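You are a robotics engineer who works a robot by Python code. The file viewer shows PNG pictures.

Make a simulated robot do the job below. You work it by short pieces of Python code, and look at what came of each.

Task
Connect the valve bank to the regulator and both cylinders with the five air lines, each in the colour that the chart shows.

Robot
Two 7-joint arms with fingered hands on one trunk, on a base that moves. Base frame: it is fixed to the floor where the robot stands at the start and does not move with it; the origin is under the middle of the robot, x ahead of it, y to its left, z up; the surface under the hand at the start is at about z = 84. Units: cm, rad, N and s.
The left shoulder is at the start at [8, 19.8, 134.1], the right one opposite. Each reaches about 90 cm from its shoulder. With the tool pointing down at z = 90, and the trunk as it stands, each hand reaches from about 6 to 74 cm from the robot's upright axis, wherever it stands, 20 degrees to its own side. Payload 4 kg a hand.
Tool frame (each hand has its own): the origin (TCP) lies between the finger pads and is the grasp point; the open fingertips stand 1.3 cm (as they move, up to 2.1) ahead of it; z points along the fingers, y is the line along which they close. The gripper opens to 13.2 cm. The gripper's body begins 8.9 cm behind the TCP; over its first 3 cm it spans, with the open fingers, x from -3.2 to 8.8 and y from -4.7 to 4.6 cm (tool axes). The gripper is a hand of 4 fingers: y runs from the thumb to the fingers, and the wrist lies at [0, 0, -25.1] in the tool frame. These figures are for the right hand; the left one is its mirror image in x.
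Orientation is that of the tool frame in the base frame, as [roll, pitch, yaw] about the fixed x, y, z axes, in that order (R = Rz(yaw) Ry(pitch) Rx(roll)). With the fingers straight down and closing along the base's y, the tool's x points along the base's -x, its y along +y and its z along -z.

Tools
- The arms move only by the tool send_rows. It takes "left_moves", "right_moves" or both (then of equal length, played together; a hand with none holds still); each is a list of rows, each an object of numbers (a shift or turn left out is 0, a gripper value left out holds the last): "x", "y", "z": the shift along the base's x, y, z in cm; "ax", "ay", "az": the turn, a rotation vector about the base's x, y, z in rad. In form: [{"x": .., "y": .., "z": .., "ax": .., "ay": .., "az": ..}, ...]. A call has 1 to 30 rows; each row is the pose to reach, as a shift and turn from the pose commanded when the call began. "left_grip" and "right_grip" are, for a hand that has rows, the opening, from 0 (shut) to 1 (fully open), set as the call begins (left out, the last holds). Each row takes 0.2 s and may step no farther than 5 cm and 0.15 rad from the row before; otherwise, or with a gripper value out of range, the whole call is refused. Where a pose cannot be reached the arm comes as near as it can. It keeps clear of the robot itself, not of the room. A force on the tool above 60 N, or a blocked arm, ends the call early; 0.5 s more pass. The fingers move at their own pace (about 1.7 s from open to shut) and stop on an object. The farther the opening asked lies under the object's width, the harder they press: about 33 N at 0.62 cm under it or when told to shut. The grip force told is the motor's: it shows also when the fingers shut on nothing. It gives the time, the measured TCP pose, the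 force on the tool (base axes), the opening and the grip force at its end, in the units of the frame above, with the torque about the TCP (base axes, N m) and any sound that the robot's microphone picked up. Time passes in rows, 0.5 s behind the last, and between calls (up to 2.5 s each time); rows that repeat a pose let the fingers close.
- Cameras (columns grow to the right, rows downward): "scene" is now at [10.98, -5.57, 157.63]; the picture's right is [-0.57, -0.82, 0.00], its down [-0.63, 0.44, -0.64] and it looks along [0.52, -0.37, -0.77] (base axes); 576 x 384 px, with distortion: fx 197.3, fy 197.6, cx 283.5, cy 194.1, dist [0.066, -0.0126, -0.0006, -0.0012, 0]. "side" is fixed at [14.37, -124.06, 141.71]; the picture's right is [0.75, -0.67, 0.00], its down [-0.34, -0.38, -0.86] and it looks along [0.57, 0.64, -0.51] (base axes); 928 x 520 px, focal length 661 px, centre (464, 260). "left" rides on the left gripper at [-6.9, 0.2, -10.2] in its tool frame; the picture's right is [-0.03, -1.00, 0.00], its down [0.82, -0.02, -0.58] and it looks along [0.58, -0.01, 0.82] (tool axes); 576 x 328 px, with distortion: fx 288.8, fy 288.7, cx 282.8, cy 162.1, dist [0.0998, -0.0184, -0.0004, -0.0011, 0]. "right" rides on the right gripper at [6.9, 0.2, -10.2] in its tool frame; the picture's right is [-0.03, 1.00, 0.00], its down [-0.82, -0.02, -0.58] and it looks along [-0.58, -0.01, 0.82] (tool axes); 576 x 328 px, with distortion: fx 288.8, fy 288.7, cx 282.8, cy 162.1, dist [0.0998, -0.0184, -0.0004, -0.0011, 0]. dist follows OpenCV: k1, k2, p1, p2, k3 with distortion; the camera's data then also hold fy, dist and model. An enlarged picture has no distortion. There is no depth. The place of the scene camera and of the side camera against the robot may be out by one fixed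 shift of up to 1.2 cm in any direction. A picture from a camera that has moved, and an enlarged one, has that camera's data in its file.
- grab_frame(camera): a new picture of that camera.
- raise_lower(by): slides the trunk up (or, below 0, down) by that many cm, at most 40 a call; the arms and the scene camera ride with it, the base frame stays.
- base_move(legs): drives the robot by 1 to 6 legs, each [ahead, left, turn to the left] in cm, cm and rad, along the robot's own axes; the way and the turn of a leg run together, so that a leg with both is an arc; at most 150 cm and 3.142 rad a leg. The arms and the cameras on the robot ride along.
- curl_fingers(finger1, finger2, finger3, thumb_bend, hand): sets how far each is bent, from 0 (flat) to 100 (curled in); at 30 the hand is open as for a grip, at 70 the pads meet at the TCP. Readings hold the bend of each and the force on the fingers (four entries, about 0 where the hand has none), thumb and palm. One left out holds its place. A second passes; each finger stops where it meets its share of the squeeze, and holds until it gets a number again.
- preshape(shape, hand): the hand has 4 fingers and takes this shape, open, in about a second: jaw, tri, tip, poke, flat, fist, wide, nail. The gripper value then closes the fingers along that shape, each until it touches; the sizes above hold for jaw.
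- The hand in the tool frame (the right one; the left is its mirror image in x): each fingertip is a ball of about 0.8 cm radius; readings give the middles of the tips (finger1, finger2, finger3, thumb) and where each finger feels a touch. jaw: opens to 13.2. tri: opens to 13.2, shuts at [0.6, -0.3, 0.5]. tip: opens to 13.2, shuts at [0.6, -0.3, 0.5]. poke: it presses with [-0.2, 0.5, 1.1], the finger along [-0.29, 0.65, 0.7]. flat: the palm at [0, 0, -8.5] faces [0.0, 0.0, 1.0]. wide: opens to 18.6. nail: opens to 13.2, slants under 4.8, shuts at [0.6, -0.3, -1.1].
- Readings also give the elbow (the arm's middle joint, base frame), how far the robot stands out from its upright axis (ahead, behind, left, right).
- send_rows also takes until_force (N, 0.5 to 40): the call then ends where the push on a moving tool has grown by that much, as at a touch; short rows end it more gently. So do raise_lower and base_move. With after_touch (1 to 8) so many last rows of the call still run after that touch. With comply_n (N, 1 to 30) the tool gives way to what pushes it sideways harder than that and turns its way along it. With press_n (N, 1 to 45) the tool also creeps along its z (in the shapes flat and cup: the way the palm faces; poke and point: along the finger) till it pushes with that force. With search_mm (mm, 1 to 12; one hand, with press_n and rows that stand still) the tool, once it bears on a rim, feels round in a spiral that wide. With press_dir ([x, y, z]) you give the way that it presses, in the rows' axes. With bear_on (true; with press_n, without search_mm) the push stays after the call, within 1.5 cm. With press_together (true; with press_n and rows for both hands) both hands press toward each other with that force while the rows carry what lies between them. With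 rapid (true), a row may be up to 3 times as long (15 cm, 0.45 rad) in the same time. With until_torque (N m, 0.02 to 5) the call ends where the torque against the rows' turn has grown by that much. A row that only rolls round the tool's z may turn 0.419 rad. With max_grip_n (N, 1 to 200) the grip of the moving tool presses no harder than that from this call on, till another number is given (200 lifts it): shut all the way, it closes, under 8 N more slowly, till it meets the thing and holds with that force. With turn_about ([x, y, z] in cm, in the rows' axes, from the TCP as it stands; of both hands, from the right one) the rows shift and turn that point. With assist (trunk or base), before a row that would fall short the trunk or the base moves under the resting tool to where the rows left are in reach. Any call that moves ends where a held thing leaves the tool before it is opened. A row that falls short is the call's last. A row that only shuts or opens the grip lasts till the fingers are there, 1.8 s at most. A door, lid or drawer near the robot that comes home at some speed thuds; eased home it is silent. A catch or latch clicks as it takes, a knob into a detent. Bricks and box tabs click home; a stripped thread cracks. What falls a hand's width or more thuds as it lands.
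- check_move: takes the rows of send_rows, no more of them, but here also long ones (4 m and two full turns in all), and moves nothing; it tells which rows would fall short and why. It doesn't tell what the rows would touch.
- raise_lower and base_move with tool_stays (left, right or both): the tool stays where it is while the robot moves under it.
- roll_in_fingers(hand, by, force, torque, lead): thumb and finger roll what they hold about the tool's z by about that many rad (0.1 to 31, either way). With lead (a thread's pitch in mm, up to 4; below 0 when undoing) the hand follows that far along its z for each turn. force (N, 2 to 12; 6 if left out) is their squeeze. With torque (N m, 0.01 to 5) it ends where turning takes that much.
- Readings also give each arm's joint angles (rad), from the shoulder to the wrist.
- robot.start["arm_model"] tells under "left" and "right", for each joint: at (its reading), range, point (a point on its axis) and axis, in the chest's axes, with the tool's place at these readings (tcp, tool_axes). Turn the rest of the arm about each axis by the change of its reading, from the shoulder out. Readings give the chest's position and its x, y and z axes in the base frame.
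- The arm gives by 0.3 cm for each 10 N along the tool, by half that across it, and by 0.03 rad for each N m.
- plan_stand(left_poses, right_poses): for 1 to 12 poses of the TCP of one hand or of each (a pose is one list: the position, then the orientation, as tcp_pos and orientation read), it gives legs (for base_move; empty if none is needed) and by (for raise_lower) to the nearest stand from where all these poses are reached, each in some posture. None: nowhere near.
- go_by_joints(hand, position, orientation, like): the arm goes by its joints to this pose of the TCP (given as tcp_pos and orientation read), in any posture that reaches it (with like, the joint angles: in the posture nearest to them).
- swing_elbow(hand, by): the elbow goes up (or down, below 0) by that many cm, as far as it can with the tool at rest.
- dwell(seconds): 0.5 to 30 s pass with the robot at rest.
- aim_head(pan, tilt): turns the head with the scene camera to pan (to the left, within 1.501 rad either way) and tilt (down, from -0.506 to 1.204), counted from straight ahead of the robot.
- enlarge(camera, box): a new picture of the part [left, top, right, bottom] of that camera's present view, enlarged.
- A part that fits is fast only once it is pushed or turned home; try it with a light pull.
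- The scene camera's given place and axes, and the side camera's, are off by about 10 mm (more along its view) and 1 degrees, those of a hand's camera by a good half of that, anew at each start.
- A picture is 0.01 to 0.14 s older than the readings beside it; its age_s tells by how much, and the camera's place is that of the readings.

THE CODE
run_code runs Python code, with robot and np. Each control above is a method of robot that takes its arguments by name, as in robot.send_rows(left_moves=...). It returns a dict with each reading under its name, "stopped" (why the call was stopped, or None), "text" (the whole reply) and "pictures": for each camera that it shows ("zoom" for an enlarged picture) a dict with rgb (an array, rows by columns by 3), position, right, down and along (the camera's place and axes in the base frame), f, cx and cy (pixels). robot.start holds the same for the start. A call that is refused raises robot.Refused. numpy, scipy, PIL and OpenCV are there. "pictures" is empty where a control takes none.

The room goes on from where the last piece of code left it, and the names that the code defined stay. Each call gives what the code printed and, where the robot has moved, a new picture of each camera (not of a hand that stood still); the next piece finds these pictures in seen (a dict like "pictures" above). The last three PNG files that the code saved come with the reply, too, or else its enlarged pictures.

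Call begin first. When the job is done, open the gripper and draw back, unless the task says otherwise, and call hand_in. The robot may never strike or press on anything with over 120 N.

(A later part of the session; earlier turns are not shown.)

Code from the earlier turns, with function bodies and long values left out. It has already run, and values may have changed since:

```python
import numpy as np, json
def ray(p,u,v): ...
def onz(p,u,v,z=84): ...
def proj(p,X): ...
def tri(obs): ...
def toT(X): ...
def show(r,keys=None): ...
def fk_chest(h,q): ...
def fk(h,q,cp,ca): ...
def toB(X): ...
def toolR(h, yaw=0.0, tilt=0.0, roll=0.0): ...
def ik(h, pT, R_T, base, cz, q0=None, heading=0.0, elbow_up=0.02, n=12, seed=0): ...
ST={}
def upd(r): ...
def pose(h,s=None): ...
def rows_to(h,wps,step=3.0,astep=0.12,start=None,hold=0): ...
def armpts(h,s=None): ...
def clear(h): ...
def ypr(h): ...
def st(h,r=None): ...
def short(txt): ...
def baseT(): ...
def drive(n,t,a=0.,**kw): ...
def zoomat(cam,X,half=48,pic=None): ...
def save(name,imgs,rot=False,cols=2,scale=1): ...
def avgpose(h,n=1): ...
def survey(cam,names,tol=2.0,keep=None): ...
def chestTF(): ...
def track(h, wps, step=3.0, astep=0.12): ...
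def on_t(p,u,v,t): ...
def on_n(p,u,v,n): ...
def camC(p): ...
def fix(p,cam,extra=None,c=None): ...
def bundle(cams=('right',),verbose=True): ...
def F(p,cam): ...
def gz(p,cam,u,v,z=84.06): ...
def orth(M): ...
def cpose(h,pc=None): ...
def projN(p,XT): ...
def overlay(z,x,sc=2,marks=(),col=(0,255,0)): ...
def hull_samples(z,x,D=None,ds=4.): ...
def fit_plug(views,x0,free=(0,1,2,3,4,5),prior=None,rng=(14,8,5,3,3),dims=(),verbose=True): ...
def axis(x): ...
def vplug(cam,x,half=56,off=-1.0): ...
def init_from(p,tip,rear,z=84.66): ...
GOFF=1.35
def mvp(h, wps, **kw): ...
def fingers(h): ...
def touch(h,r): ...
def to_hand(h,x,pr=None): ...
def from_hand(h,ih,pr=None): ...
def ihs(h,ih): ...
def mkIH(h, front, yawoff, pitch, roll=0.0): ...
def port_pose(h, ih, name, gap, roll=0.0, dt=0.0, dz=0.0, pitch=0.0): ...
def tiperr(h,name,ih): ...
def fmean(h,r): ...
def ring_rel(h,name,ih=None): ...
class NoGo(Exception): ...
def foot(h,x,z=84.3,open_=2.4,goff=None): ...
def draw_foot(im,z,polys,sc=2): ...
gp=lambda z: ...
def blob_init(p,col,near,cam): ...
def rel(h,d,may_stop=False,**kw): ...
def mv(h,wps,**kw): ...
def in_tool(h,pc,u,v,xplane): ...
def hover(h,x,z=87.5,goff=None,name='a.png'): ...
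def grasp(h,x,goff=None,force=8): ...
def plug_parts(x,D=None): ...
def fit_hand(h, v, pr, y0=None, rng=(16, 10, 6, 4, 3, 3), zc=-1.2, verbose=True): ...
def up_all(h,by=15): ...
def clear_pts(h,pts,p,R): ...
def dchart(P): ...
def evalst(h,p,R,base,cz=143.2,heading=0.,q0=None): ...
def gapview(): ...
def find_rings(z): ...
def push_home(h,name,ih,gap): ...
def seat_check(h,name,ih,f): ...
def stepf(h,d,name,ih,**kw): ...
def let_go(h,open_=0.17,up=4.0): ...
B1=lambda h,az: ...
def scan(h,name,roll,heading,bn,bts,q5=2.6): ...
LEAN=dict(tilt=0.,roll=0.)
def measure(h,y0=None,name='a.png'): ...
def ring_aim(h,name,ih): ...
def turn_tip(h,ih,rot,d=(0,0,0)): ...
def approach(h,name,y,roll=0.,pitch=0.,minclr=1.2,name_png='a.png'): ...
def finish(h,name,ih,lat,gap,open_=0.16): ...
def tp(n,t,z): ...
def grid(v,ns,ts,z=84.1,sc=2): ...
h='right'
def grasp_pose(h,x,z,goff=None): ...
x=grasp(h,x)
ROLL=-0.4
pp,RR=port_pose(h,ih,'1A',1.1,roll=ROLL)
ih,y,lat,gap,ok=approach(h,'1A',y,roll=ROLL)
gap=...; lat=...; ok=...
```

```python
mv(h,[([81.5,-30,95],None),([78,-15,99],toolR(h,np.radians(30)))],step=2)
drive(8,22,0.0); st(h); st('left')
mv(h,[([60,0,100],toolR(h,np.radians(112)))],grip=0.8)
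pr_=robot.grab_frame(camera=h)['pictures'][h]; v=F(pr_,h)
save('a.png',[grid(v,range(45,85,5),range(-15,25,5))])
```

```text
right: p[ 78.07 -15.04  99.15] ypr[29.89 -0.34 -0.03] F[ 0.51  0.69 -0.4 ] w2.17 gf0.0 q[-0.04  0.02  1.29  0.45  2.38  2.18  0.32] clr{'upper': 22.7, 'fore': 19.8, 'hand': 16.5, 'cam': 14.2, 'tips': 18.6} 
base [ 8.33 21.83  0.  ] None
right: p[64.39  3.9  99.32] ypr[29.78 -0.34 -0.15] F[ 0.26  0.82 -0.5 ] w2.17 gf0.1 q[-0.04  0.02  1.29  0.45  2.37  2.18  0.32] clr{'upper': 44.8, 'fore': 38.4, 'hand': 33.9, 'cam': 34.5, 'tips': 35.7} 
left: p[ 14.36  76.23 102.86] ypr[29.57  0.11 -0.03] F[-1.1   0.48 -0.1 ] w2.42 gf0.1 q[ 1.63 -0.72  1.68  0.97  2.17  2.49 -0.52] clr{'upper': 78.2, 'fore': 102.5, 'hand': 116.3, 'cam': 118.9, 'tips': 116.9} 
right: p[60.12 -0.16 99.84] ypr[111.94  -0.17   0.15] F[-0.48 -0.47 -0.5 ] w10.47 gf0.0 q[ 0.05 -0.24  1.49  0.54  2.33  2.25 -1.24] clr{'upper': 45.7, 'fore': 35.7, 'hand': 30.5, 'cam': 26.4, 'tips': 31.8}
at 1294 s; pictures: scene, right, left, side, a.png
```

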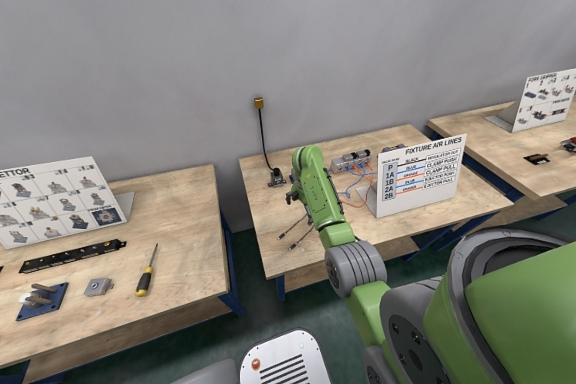

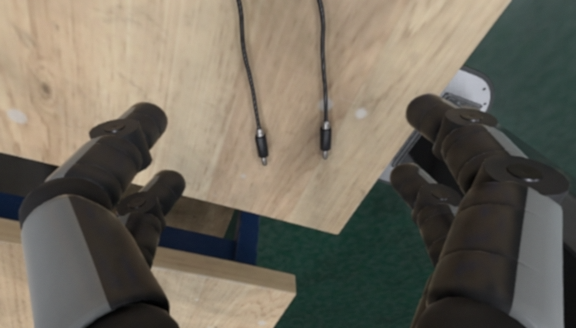

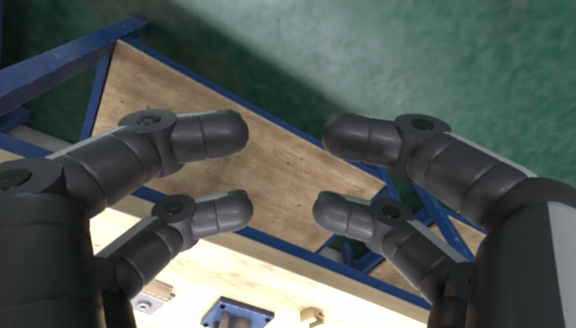

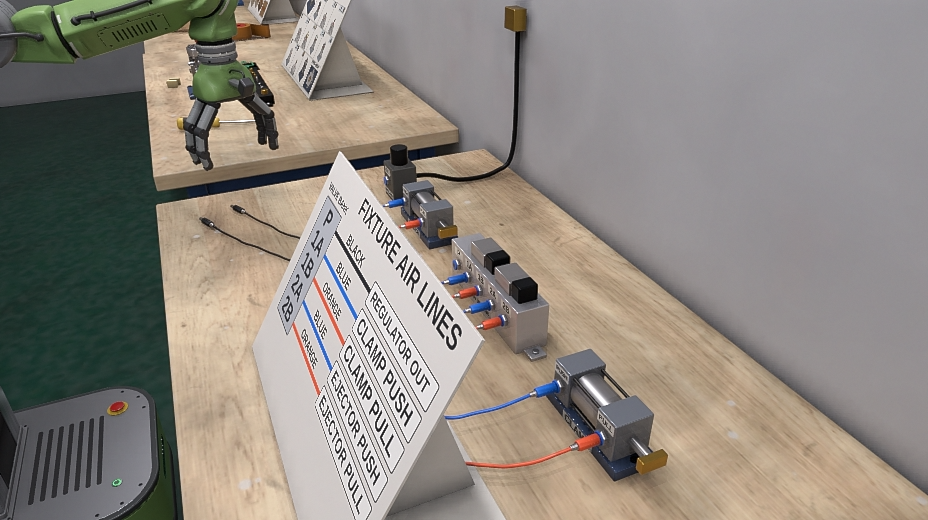

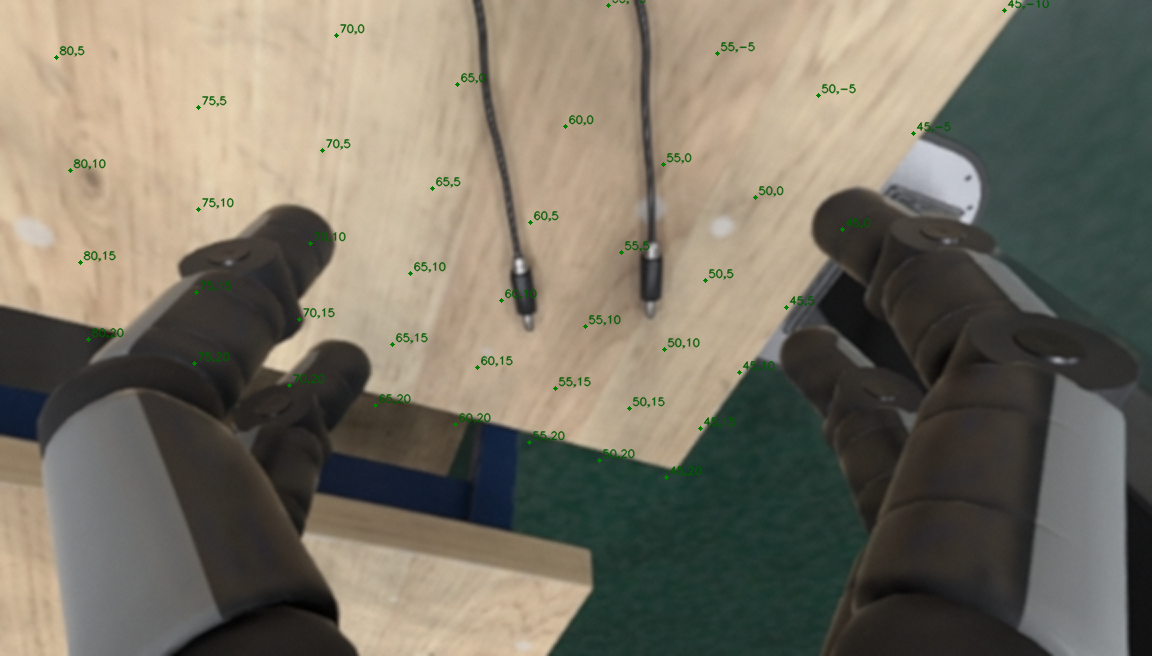

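```python
x=init_from(v,(530/2,329/2),(519/2,258/2)); xk2=init_from(v,(650/2,317/2),(652/2,243/2)); print(x,xk2)
LEAN.update(tilt=-0.04,roll=0.0,yoff=0)
mv(h,[grasp_pose(h,x,93.0)],grip=0.19,hold=4,quiet=True)
x=hover(h,x); st(h)
```

```text
len 4.52
len 4.56
[58.47  9.9  84.66  2.02  0.    0.  ] [52.45  6.82 84.66  1.99  0.    0.  ]
fit [58.4  10.03 84.66] [116.08   0.     0.  ] n 103 med 0.49 {}
right: p[59.77  7.08 87.45] ypr[115.67  -2.12  -0.21] F[-1.4  -0.56  0.1 ] w2.44 gf0.0 q[-0.13 -0.18  1.12  0.63  2.51  1.89 -0.92] clr{'upper': 46.6, 'fore': 40.8, 'hand': 37.2, 'cam': 33.5, 'tips': 39.0}
at 1299 s; pictures: scene, right, side, a.png
```

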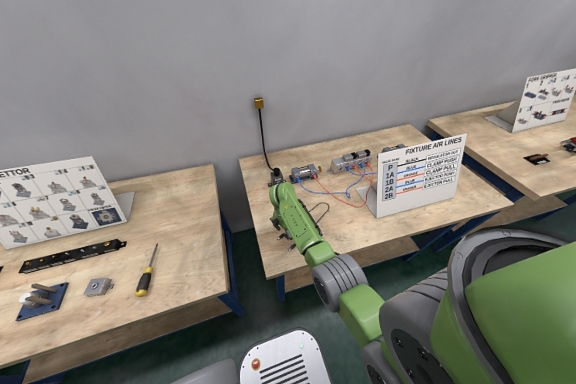

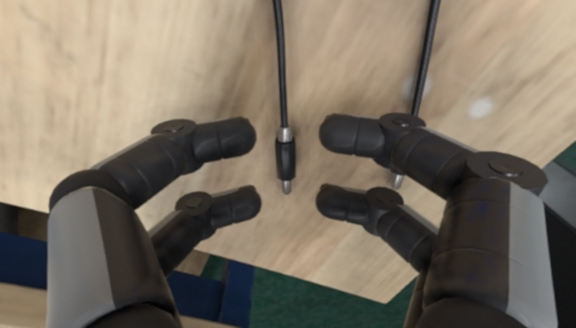

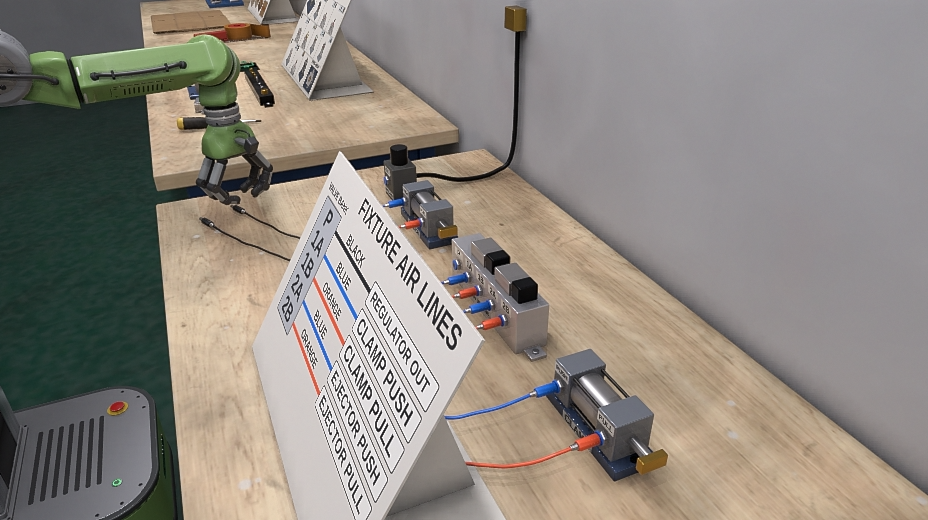

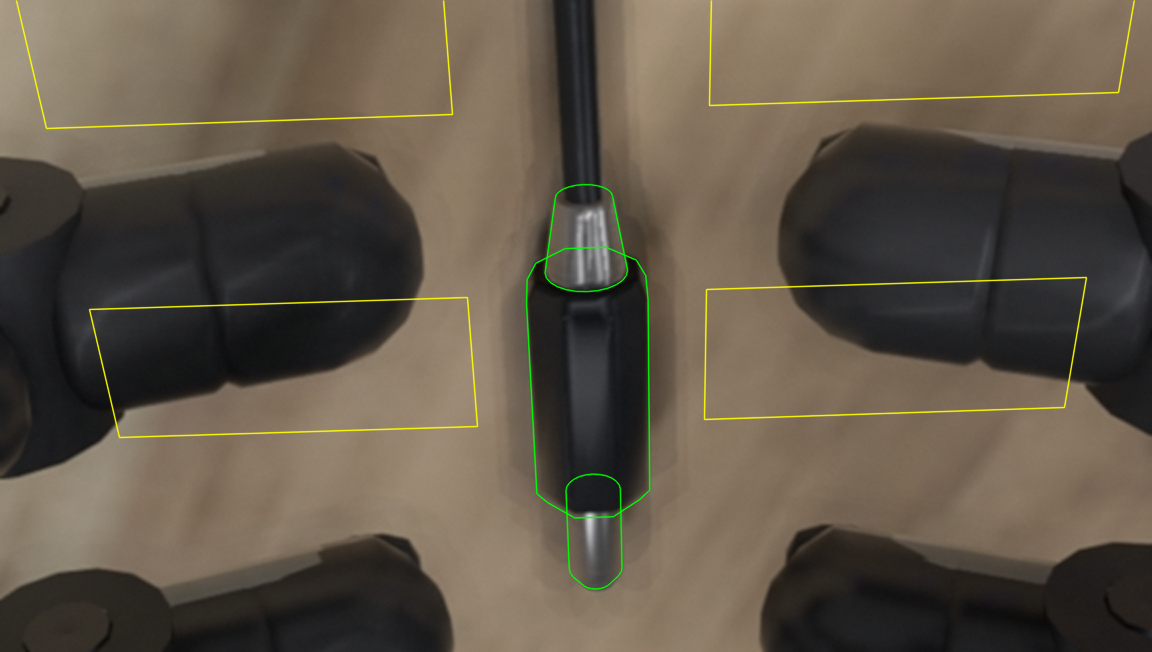

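```python
x=grasp(h,x); st(h)
ih,y,im=measure(h,[GOFF,0,0,0.05,0])
```

```text
fit [58.43  9.97 84.66] [116.13   0.     0.  ] n 106 med 0.51 {}
last correction [ 0.11 -0.01 -0.45]
right: p[59.92  7.09 83.81] ypr[116.12  -2.29   0.26] F[0.1  0.03 0.9 ] w2.49 gf0.0 q[-0.14 -0.11  0.99  0.6   2.55  1.77 -0.86] clr{'upper': 46.0, 'fore': 40.6, 'hand': 37.2, 'cam': 33.6, 'tips': 38.9} STOP stopped in row 9 (right hand): the force on the tool changed by as much as was asked; the commanded pose now lies on the row's line, as far along as the tool got
touch z 83.81
  tips [[1.81, 2.01, -1.07], [-1.8, 2.08, -1.07], [-1.83, -1.94, -1.11], [1.73, -1.99, -1.05]] ff [0.1, 0.0, 0.5, 0.0, 0.0, 0.0] bend [68.0, 68.0, 68.0, 52.0]
right: p[60.02  7.12 83.82] ypr[116.07  -2.23  -0.21] F[-0.29 -0.73  4.1 ] w0.05 gf8.2 q[-0.14 -0.11  0.99  0.61  2.56  1.76 -0.86] clr{'upper': 46.1, 'fore': 40.5, 'hand': 37.2, 'cam': 33.6, 'tips': 39.0} 
  tips [[1.78, 0.61, -1.02], [-1.75, 1.21, -1.12], [-1.79, -1.12, -1.05], [1.86, -0.79, -1.06]] ff [0.5, 6.7, 6.9, 0.0, 2.0, 0.1] bend [75.0, 73.0, 73.0, 61.0]
   ['right_touch: [[1.76, 0.48, -0.22], [-1.9, 0.55, -1.08], [-1.73, -0.57, -1.04], [1.39, -0.5, -0.22]]']
right: p[59.88  7.08 86.03] ypr[116.07  -2.18  -0.21] F[-0.25 -0.19  0.4 ] w0.0 gf16.5 q[-0.13 -0.14  1.06  0.62  2.52  1.84 -0.9 ] clr{'upper': 46.3, 'fore': 40.7, 'hand': 37.2, 'cam': 33.5, 'tips': 39.0} 
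  tips [[1.75, 0.49, -1.02], [-1.86, 1.07, -1.14], [-1.8, -1.12, -1.2], [1.86, -0.79, -1.06]] ff [0.0, 13.4, 13.6, 0.0, 0.1, 0.0] bend [75.0, 73.0, 74.0, 61.0]
   ['right_touch: [-, [-1.88, 0.6, -1.18], [-1.76, -0.57, -1.04], -]']
right: p[59.88  7.08 86.03] ypr[116.07  -2.18  -0.21] F[-0.25 -0.19  0.4 ] w0.0 gf16.5 q[-0.13 -0.14  1.06  0.62  2.52  1.84 -0.9 ] clr{'upper': 46.3, 'fore': 40.7, 'hand': 37.2, 'cam': 33.5, 'tips': 39.0} 
in hand: front [-3.09  0.09 -1.35] tip [-4.28  0.15 -1.49] yawoff 2.5 pitch 6.7 n 111 med 0.56
at 1308 s; pictures: scene, right, side, a.png
```

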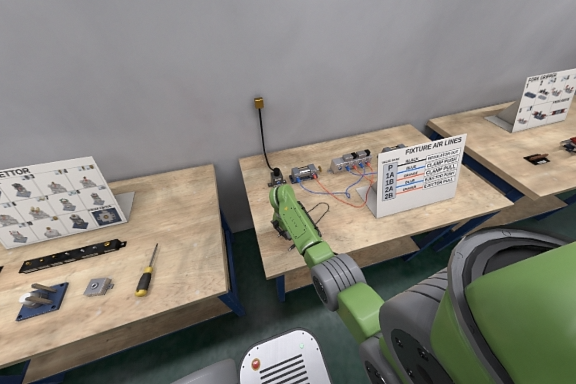

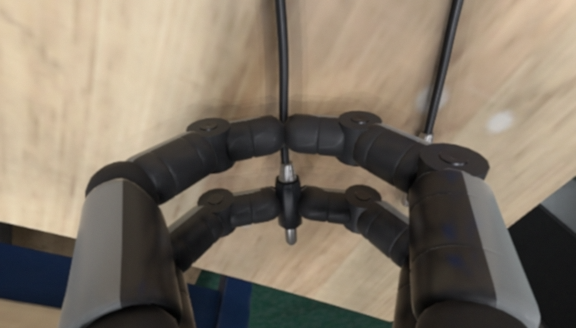

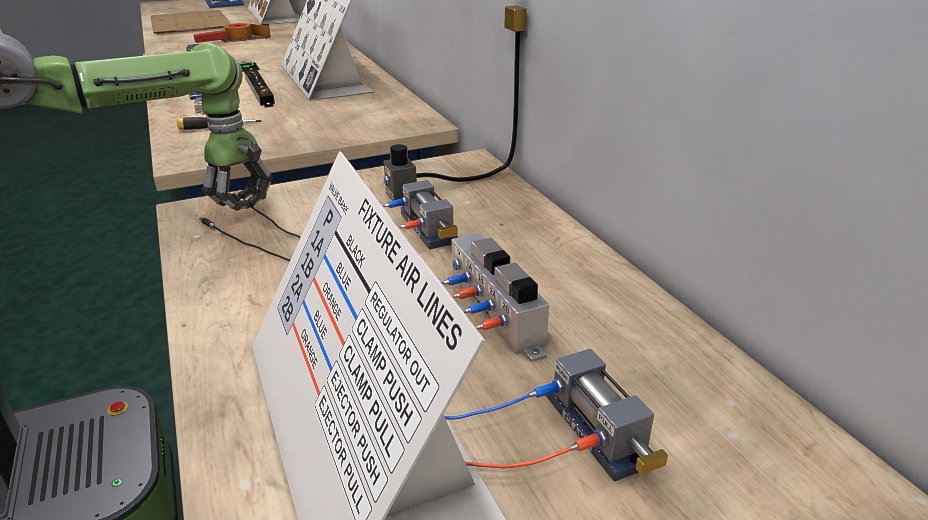

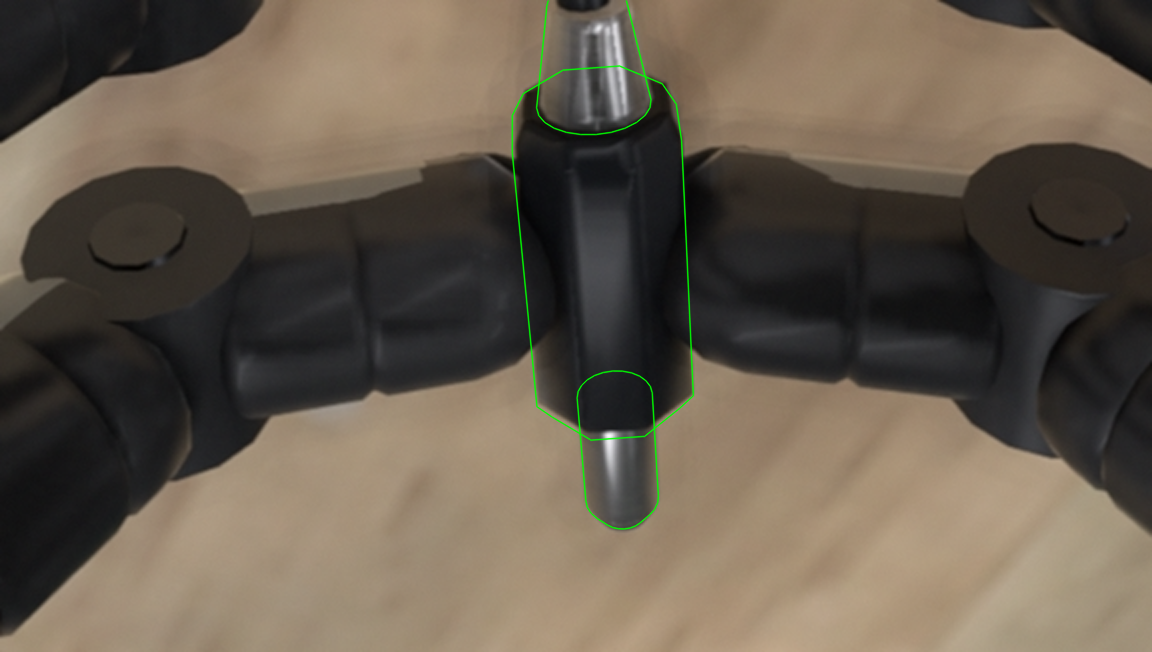

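```python
mv(h,[([62,6,92],None),([67,3,102],toolR(h,np.radians(95))),([73,-6,111],toolR(h,np.radians(50)))],step=2,until_force=5)
drive(21.6,4,0.0,tool_stays=h); st(h)
mv(h,[([77,-16,110],toolR(h,np.radians(20))),([80,-26,101],toolR(h,np.radians(3),-0.05,-0.2))],step=2,until_force=5)
ROLL=-0.38
for g in (1.1,-1.7):
    a,b=port_pose(h,ih,'P',g,roll=ROLL)
    for cz in (136,138,140,142): 
        e,q,c=evalst(h,a,b,baseT()[:2],cz=cz,q0=ST[h+'_joint angles']); print(g,cz,e,round(q[2],2),c)
print(ST['chest position'])
```

```text
right: p[ 73.26  -6.1  111.1 ] ypr[50.35 -0.4   0.03] F[-0.79 -0.47 -0.7 ] w0.0 gf15.7 q[ 0.14  0.66  0.89  0.34  2.2   2.44 -0.39] clr{'upper': 37.8, 'fore': 34.9, 'hand': 25.4, 'cam': 23.7, 'tips': 25.9} 
base [21.49  3.89  0.  ] None
right: p[ 73.3   -6.02 111.14] ypr[50.35 -0.4   0.03] F[ 0.51  1.01 -0.3 ] w0.0 gf15.8 q[-0.23 -0.07  1.59  0.5   1.95  2.74 -0.27] clr{'upper': 29.0, 'fore': 30.1, 'hand': 25.5, 'cam': 23.8, 'tips': 26.0} 
right: p[ 79.9  -26.15 101.09] ypr[  2.5   -2.64 -11.49] F[-0.44  0.38  0.  ] w0.0 gf16.0 q[0.1  0.25 0.9  0.68 2.06 2.34 0.5 ] clr{'upper': 18.5, 'fore': 15.8, 'hand': 9.6, 'cam': 9.1, 'tips': 11.5} 
1.1 136 0.0 0.71 {'upper': 14.8, 'fore': 10.1, 'hand': 9.6, 'cam': 10.2, 'tips': 5.1}
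1.1 138 0.0 0.61 {'upper': 15.0, 'fore': 10.2, 'hand': 9.6, 'cam': 10.2, 'tips': 5.1}
1.1 140 0.0 0.48 {'upper': 15.3, 'fore': 10.4, 'hand': 9.6, 'cam': 10.2, 'tips': 5.1}
1.1 142 0.0 0.28 {'upper': 15.7, 'fore': 10.6, 'hand': 9.6, 'cam': 10.2, 'tips': 5.1}
-1.7 136 0.0 0.34 {'upper': 13.6, 'fore': 10.8, 'hand': 11.2, 'cam': 12.2, 'tips': 7.5}
-1.7 138 0.01 0.03 {'upper': 14.3, 'fore': 11.3, 'hand': 11.2, 'cam': 12.2, 'tips': 7.5}
-1.7 140 0.35 -0.21 {'upper': 14.2, 'fore': 11.0, 'hand': 11.2, 'cam': 12.2, 'tips': 7.5}
-1.7 142 1.09 -0.21 {'upper': 15.1, 'fore': 11.1, 'hand': 11.2, 'cam': 12.2, 'tips': 7.5}
[21.83, -3.15, 140.96]
at 1337 s; pictures: scene, right, left, side
```

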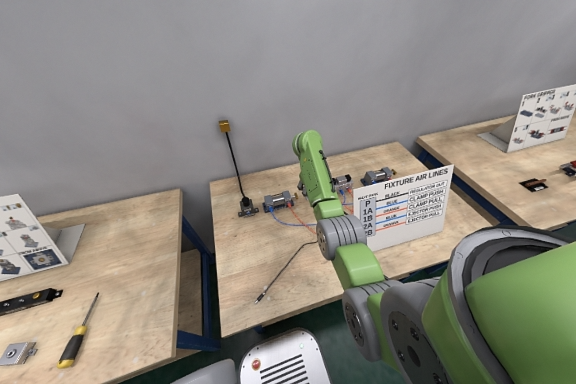

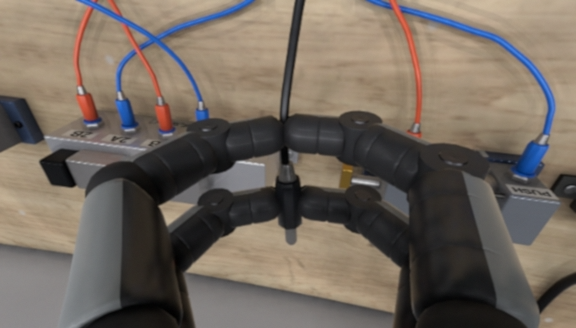

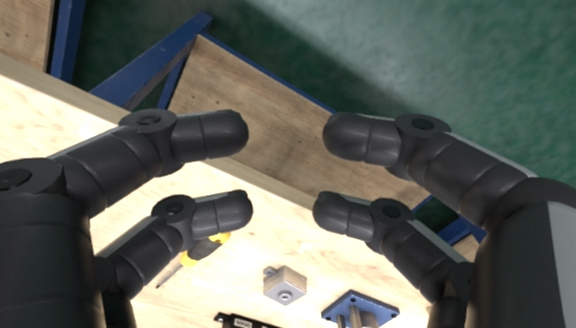

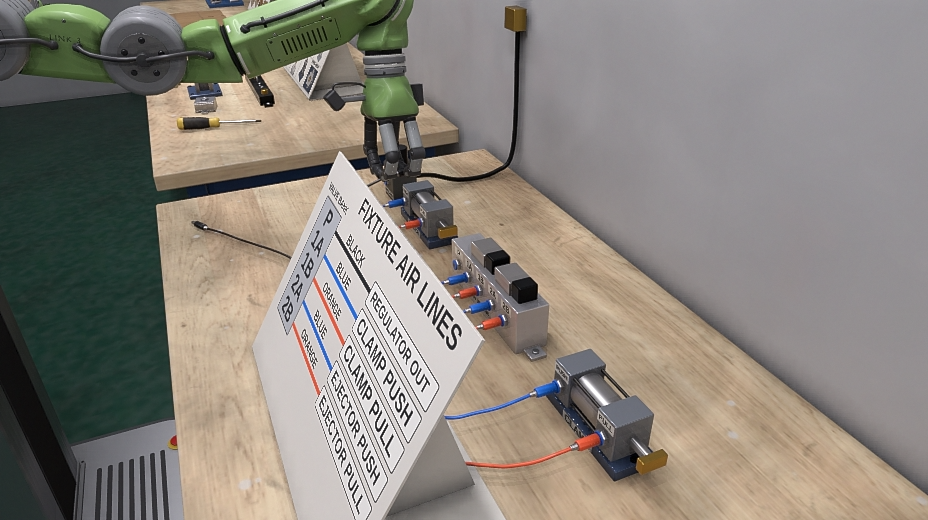

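```python
pp,RR=port_pose(h,ih,'P',1.1,roll=ROLL)
mv(h,[([80.8,-31,99],RR)],step=1.5,until_force=4,quiet=True)
upd(robot.raise_lower(by=135-ST['chest position'][2],until_force=5)); st(h)
mv(h,[(pp+[0,0,4.5],RR)],step=1,until_force=4)
ih,y,lat,gap,ok=approach(h,'P',y,roll=ROLL); st(h); print(lat,gap,ok,ST['chest position'])
```

```text
right: p[ 80.72 -31.1   92.87] ypr[ -4.84  -5.5  -22.21] F[ 0.38 -0.51 -1.2 ] w0.0 gf16.0 q[0.1  0.43 0.67 0.59 1.96 2.21 0.68] clr{'upper': 15.0, 'fore': 11.9, 'hand': 10.9, 'cam': 9.2, 'tips': 9.3} 
right: p[ 80.97 -32.7   91.58] ypr[ -4.95  -5.5  -21.92] F[-0.32 -0.63  0.5 ] w0.0 gf15.8 q[0.14 0.47 0.61 0.59 2.01 2.14 0.7 ] clr{'upper': 14.0, 'fore': 10.2, 'hand': 10.6, 'cam': 8.6, 'tips': 8.0} 
in hand: front [-3.08  0.11 -1.35] tip [-4.27  0.15 -1.48] yawoff 2.0 pitch 6.5 n 105 med 0.43
right: p[ 81.04 -32.93  87.1 ] ypr[ -4.49  -4.98 -22.09] F[ 0.16 -0.16  0.3 ] w0.0 gf15.8 q[0.14 0.52 0.46 0.59 2.1  1.98 0.83] clr{'upper': 13.7, 'fore': 9.8, 'hand': 9.6, 'cam': 10.2, 'tips': 5.2} 
in hand: front [-3.1   0.1  -1.36] tip [-4.29  0.14 -1.5 ] yawoff 1.8 pitch 7.0 n 112 med 0.42
ring gap 0.96 lateral [-0.   -0.02  0.04] by pose only [-0.95 -0.03  0.05] plug dir [-0.1   0.83]
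ring gap 0.86 lateral [ 0.    0.01 -0.04] by pose only [-0.86  0.09 -0.07] plug dir [-0.16  0.85]
right: p[ 81.15 -32.83  87.07] ypr[ -4.44  -4.98 -21.86] F[-0.25  0.44 -1.4 ] w0.0 gf16.0 q[0.14 0.52 0.45 0.59 2.1  1.98 0.83] clr{'upper': 13.6, 'fore': 9.9, 'hand': 9.6, 'cam': 10.3, 'tips': 5.3} 
[ 0.    0.01 -0.04] 0.8598870130123619 True [21.82, -3.12, 135.24]
at 1351 s; pictures: scene, right, left, side, a.png
```

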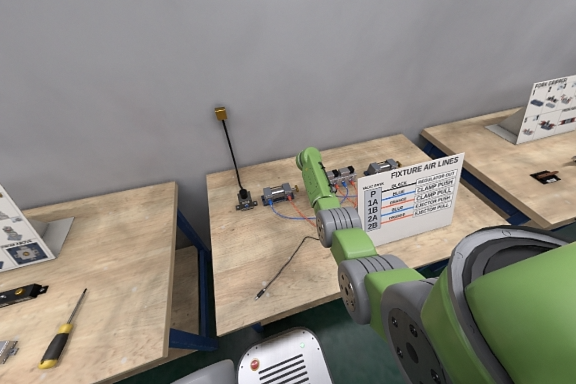

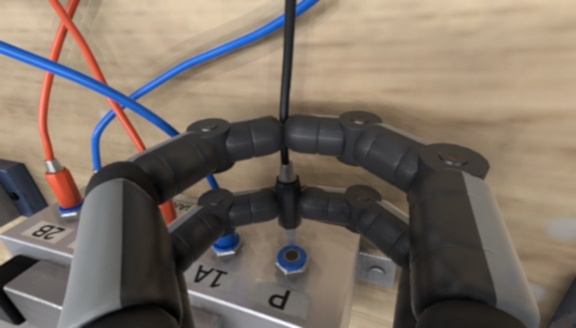

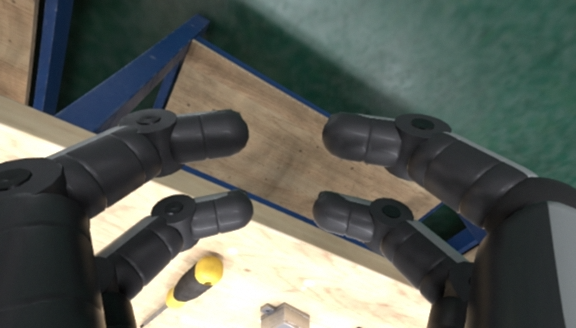

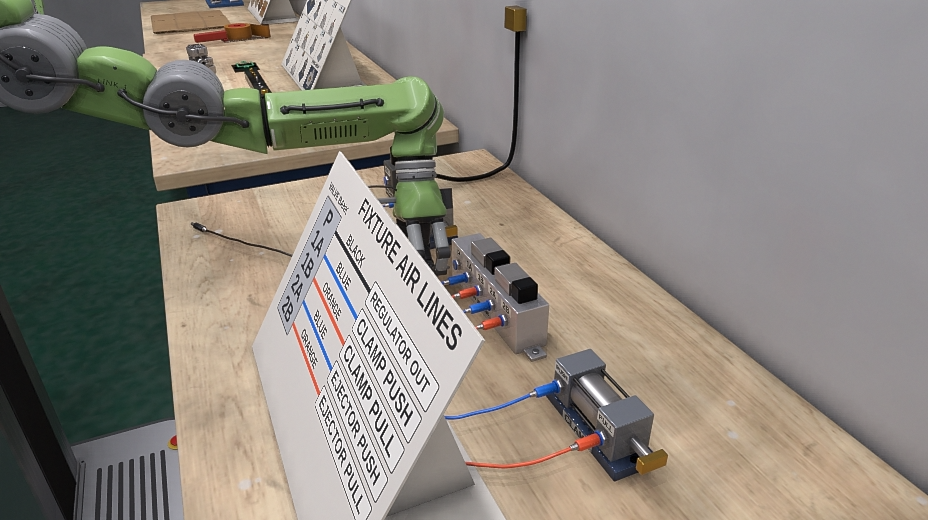

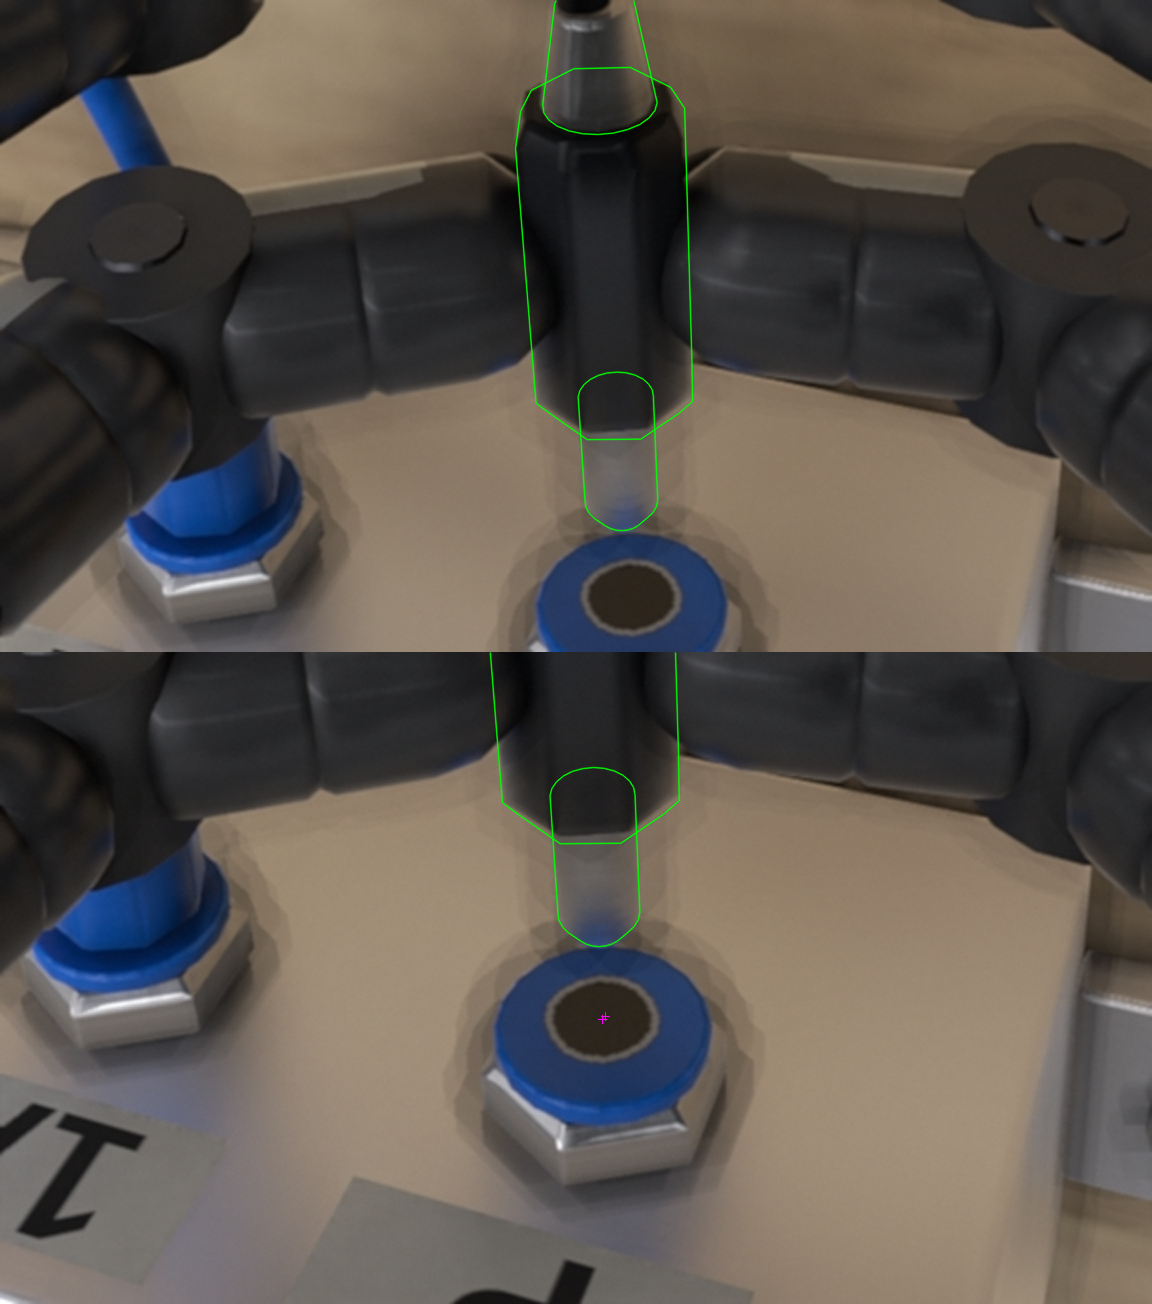

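```python
finish(h,'P',ih,lat,gap); st(h)
```

```text
right: p[ 82.5  -32.82  86.99] ypr[ -4.44  -4.98 -21.86] F[ 0.19 -0.57 -0.2 ] w0.0 gf24.7 q[0.13 0.61 0.38 0.54 2.13 1.94 0.87] clr{'upper': 13.2, 'fore': 10.1, 'hand': 10.3, 'cam': 11.3, 'tips': 6.4} STOP stopped in row 15 (right hand): the force on the tool changed by as much as was asked; the commanded pose now lies on the row's line, as far along as the tool got
[0 0 0] -> [0.5  0.22 0.01] F [ 0.86 -0.44  0.42] clr 10.1
[ 0.15 -0.01  0.01] -> [ 0.32  0.06 -0.  ] F [-1.24  0.35 -0.23] clr 10.1
[ 0.15  0.01 -0.01] -> [ 0.51  0.12 -0.03] F [-3.33  0.31  0.39] clr 10.1
[0.15 0.01 0.01] -> [ 0.56  0.11 -0.05] F [-4.56  0.21  0.51] clr 10.1
[0.15 0.   0.02] -> [ 0.66 -0.03  0.08] F [-6.6   0.25  0.37] clr 10.1
[0.15 0.01 0.01] -> [ 0.71 -0.02  0.04] F [-8.65 -0.43  1.04] clr 10.0
[ 0.15 -0.01  0.03] -> [ 0.8   0.07 -0.08] F [-10.26  -0.06   1.18] clr 10.0
[ 0.15 -0.    0.04] -> [ 0.87  0.05 -0.12] F [-12.42   0.01   1.01] clr 10.1
  SOUND ['heard: snap']
[ 0.15 -0.    0.03] -> [ 1.16  0.14 -0.03] F [-10.51   0.25   0.57] clr 10.2
SNAP True
[ 0.1 -0.   0. ] -> [ 1.33  0.12 -0.  ] F [-10.22   0.45   1.11] clr 10.2
[-0.2   0.01  0.03] -> [ 1.22  0.13 -0.02] F [-6.45  0.15 -0.67] clr 10.1
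[-0.2   0.   -0.02] -> [1.21 0.13 0.01] F [-1.49 -0.64 -1.9 ] clr 10.1
[-0.1  -0.02 -0.06] -> [1.2  0.12 0.  ] F [-0.16  0.69 -1.52] clr 10.2
[-0.1   0.02 -0.05] -> [1.22 0.02 0.01] F [ 2.27  0.54 -0.16] clr 10.1
[-0.1   0.01 -0.  ] -> [1.21 0.04 0.04] F [ 4.74  0.26 -1.48] clr 10.2
[ 0.19 -0.    0.  ] -> [ 1.23  0.04 -0.  ] F [ 1.11 -0.38  0.21] clr 10.1
HELD True
  tips [[1.74, 1.9, -1.06], [-1.81, 1.88, -1.08], [-1.73, -1.97, -1.12], [1.93, -1.77, -1.1]] ff [0.1, 0.0, 0.1, 0.1, 0.0, 0.0] bend [69.0, 69.0, 69.0, 54.0]
right: p[ 82.89 -31.35  90.78] ypr[ -4.26  -5.04 -21.92] F[ 0.1   0.66 -0.2 ] w2.18 gf0.0 q[0.11 0.58 0.49 0.56 2.05 2.08 0.79] clr{'upper': 14.1, 'fore': 11.5, 'hand': 12.9, 'cam': 10.9, 'tips': 9.1} 
right: p[ 82.89 -31.35  90.78] ypr[ -4.26  -5.04 -21.92] F[ 0.1   0.66 -0.2 ] w2.18 gf0.0 q[0.11 0.58 0.49 0.56 2.05 2.08 0.79] clr{'upper': 14.1, 'fore': 11.5, 'hand': 12.9, 'cam': 10.9, 'tips': 9.1}
at 1374 s; pictures: scene, right, side, a.png
```

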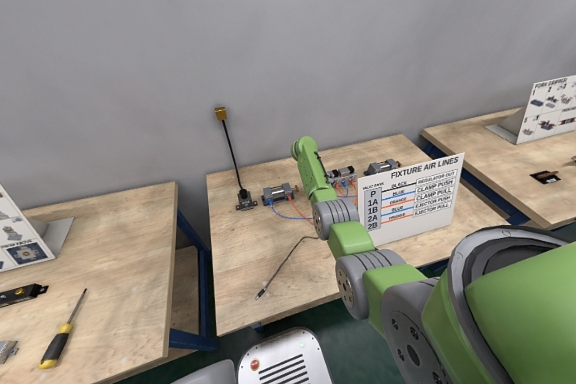

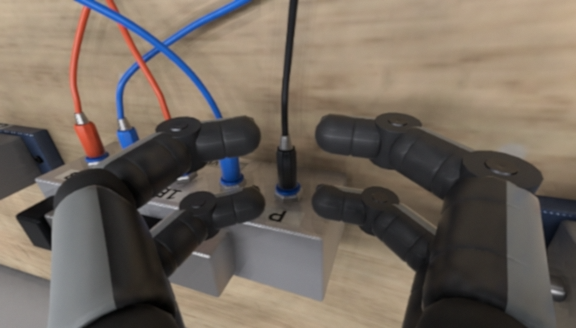

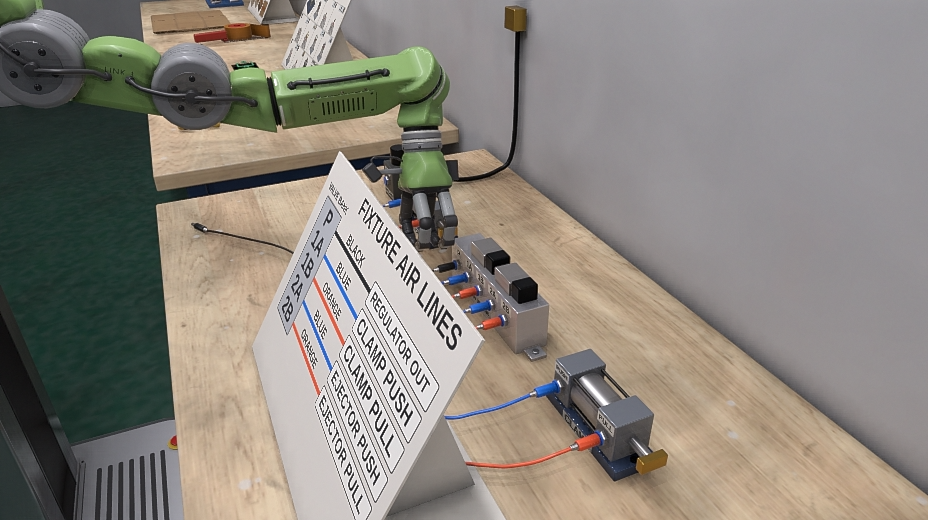

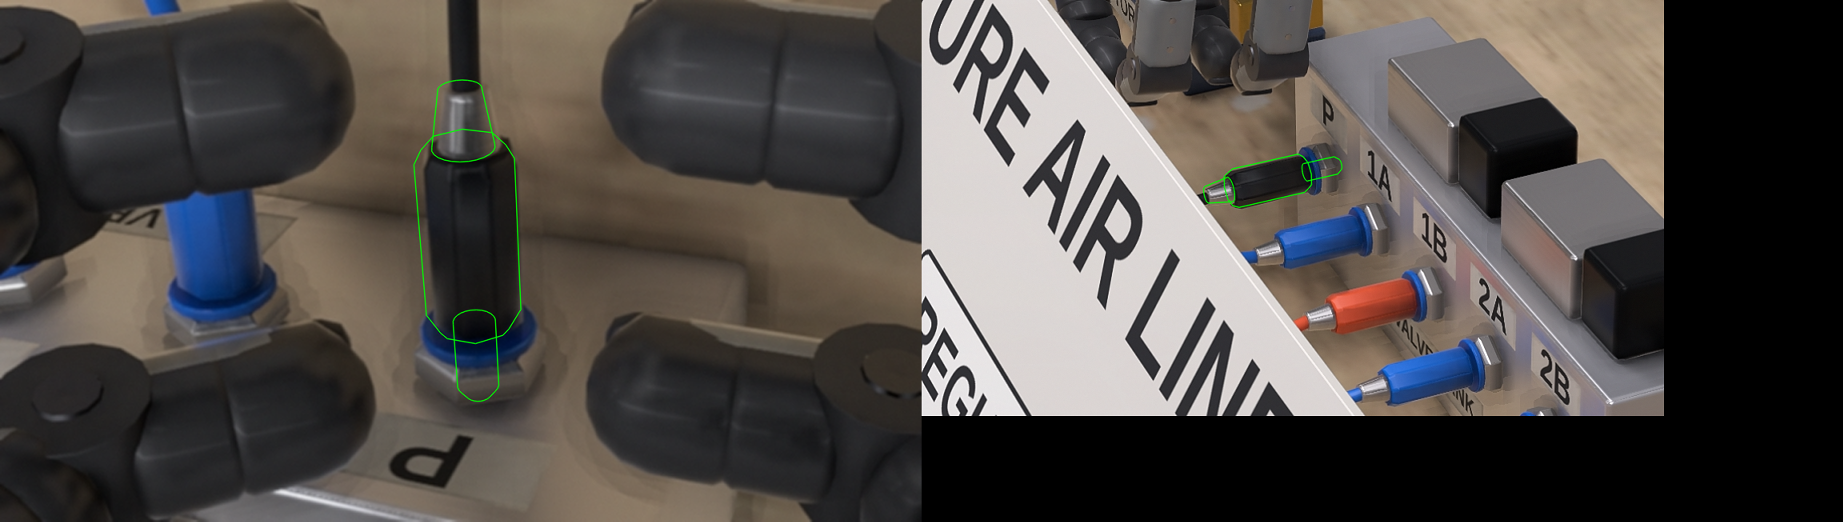

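```python
mv(h,[([81.5,-28,95],None),([78,-15,99],toolR(h,np.radians(30)))],step=2)
upd(robot.raise_lower(by=4))
drive(4,20,0.0); st(h)
mv(h,[([55,-1,97],toolR(h,np.radians(125)))],grip=0.8)
pr_=robot.grab_frame(camera=h)['pictures'][h]; v=F(pr_,h)
save('a.png',[grid(v,range(45,85,5),range(-15,25,5))])
```

```text
right: p[ 77.91 -15.    98.99] ypr[30.35 -0.11 -0.09] F[-0.1  -0.03  0.  ] w2.19 gf0.1 q[-0.02  0.09  1.14  0.71  2.13  2.54  0.05] clr{'upper': 20.6, 'fore': 18.8, 'hand': 16.4, 'cam': 14.1, 'tips': 18.5} 
base [ 3.68 19.68 -0.  ] None
right: p[ 60.02   1.25 103.18] ypr[30.01 -0.11 -0.21] F[ 0.06  0.13 -0.9 ] w2.19 gf0.1 q[-0.02  0.09  1.17  0.68  2.14  2.52  0.07] clr{'upper': 44.4, 'fore': 38.2, 'hand': 32.3, 'cam': 34.0, 'tips': 33.5} 
right: p[55.1  -1.28 96.92] ypr[125.18   0.11   0.15] F[ 0.79  0.47 -0.3 ] w10.44 gf0.0 q[ 0.03 -0.24  1.4   0.62  2.35  2.22 -1.44] clr{'upper': 46.8, 'fore': 35.3, 'hand': 30.1, 'cam': 26.4, 'tips': 31.2}
at 1383 s; pictures: scene, right, left, side, a.png
```

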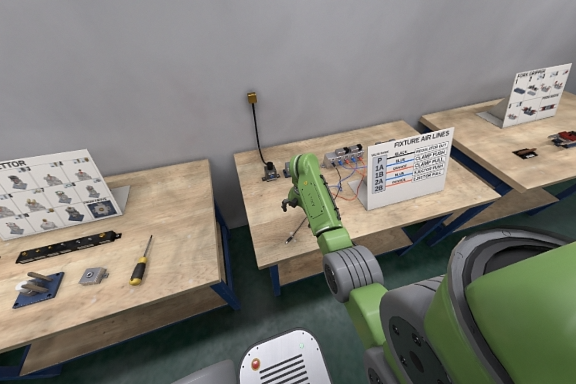

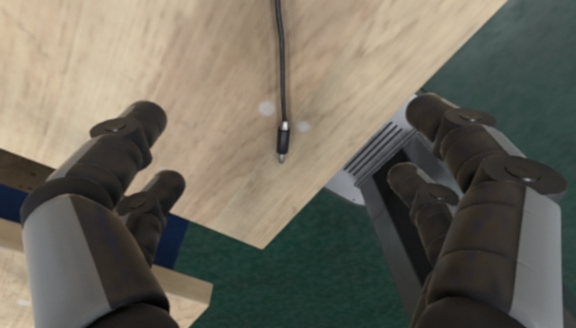

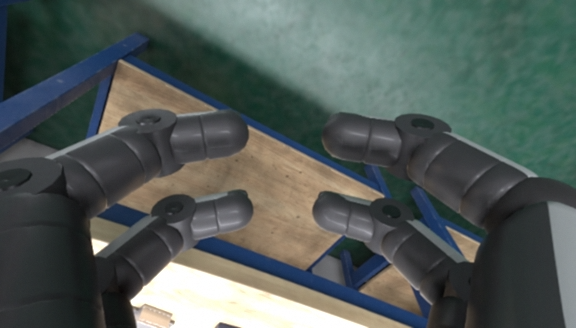

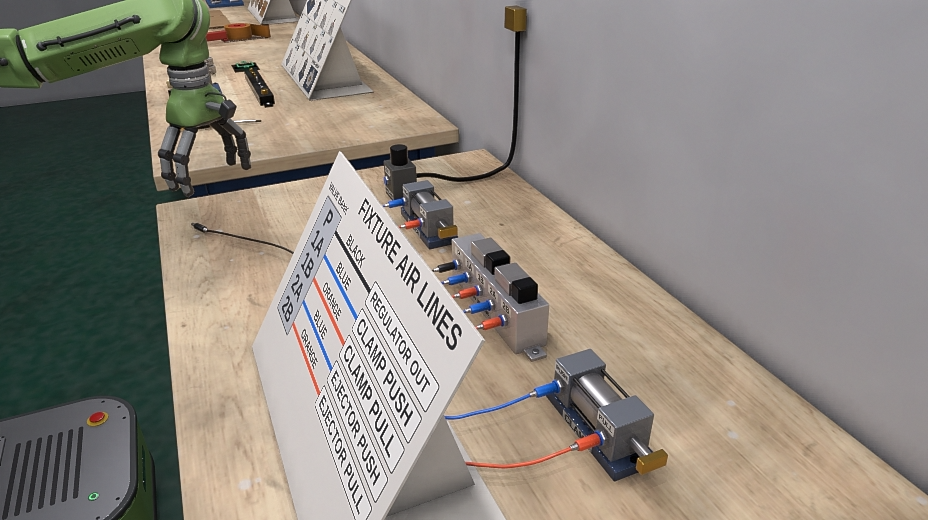

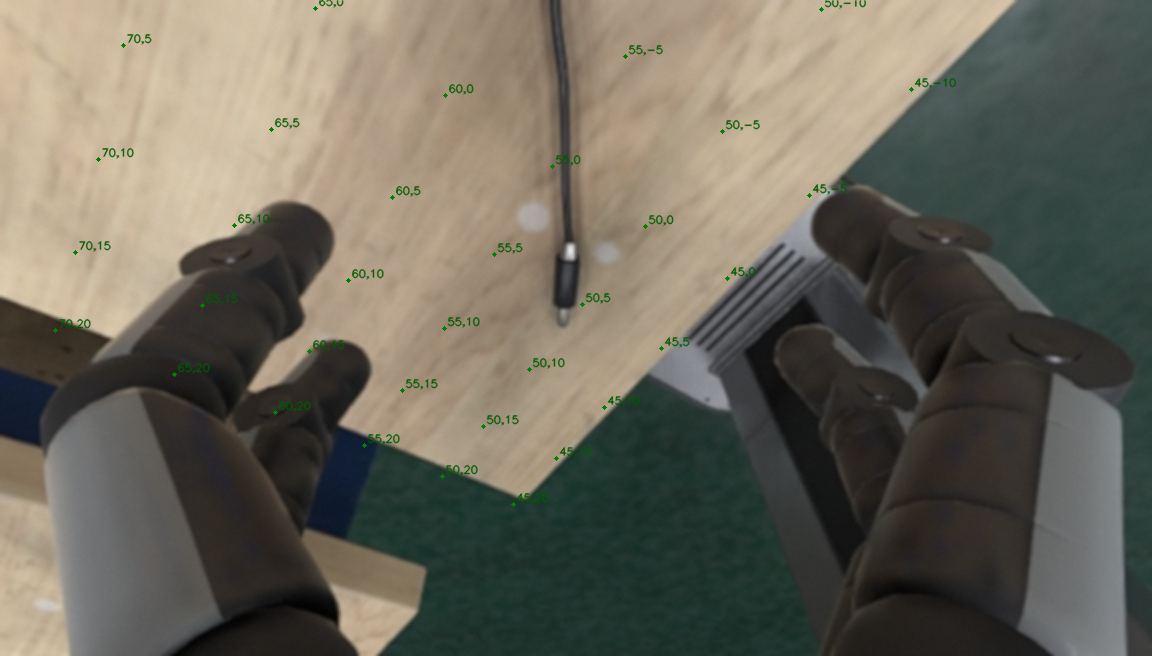

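```python
x=init_from(v,(563/2,325/2),(570/2,242/2)); print(x)
LEAN.update(tilt=-0.01,roll=0.0,yoff=0)
mv(h,[grasp_pose(h,x,92.0)],grip=0.19,hold=6,quiet=True)
x=hover(h,x); st(h)
```

```text
len 4.58
[50.86  5.24 84.66  2.09  0.    0.  ]
fit [50.96  5.14 84.66] [119.39   0.     0.  ] n 103 med 0.5 {}
right: p[52.6   2.53 87.41] ypr[119.62  -0.74   0.09] F[-0.76 -0.56 -0.2 ] w2.38 gf0.0 q[-0.07 -0.31  1.19  0.72  2.5   1.94 -1.09] clr{'upper': 48.2, 'fore': 37.9, 'hand': 33.3, 'cam': 29.5, 'tips': 34.6}
at 1388 s; pictures: scene, right, side, a.png
```

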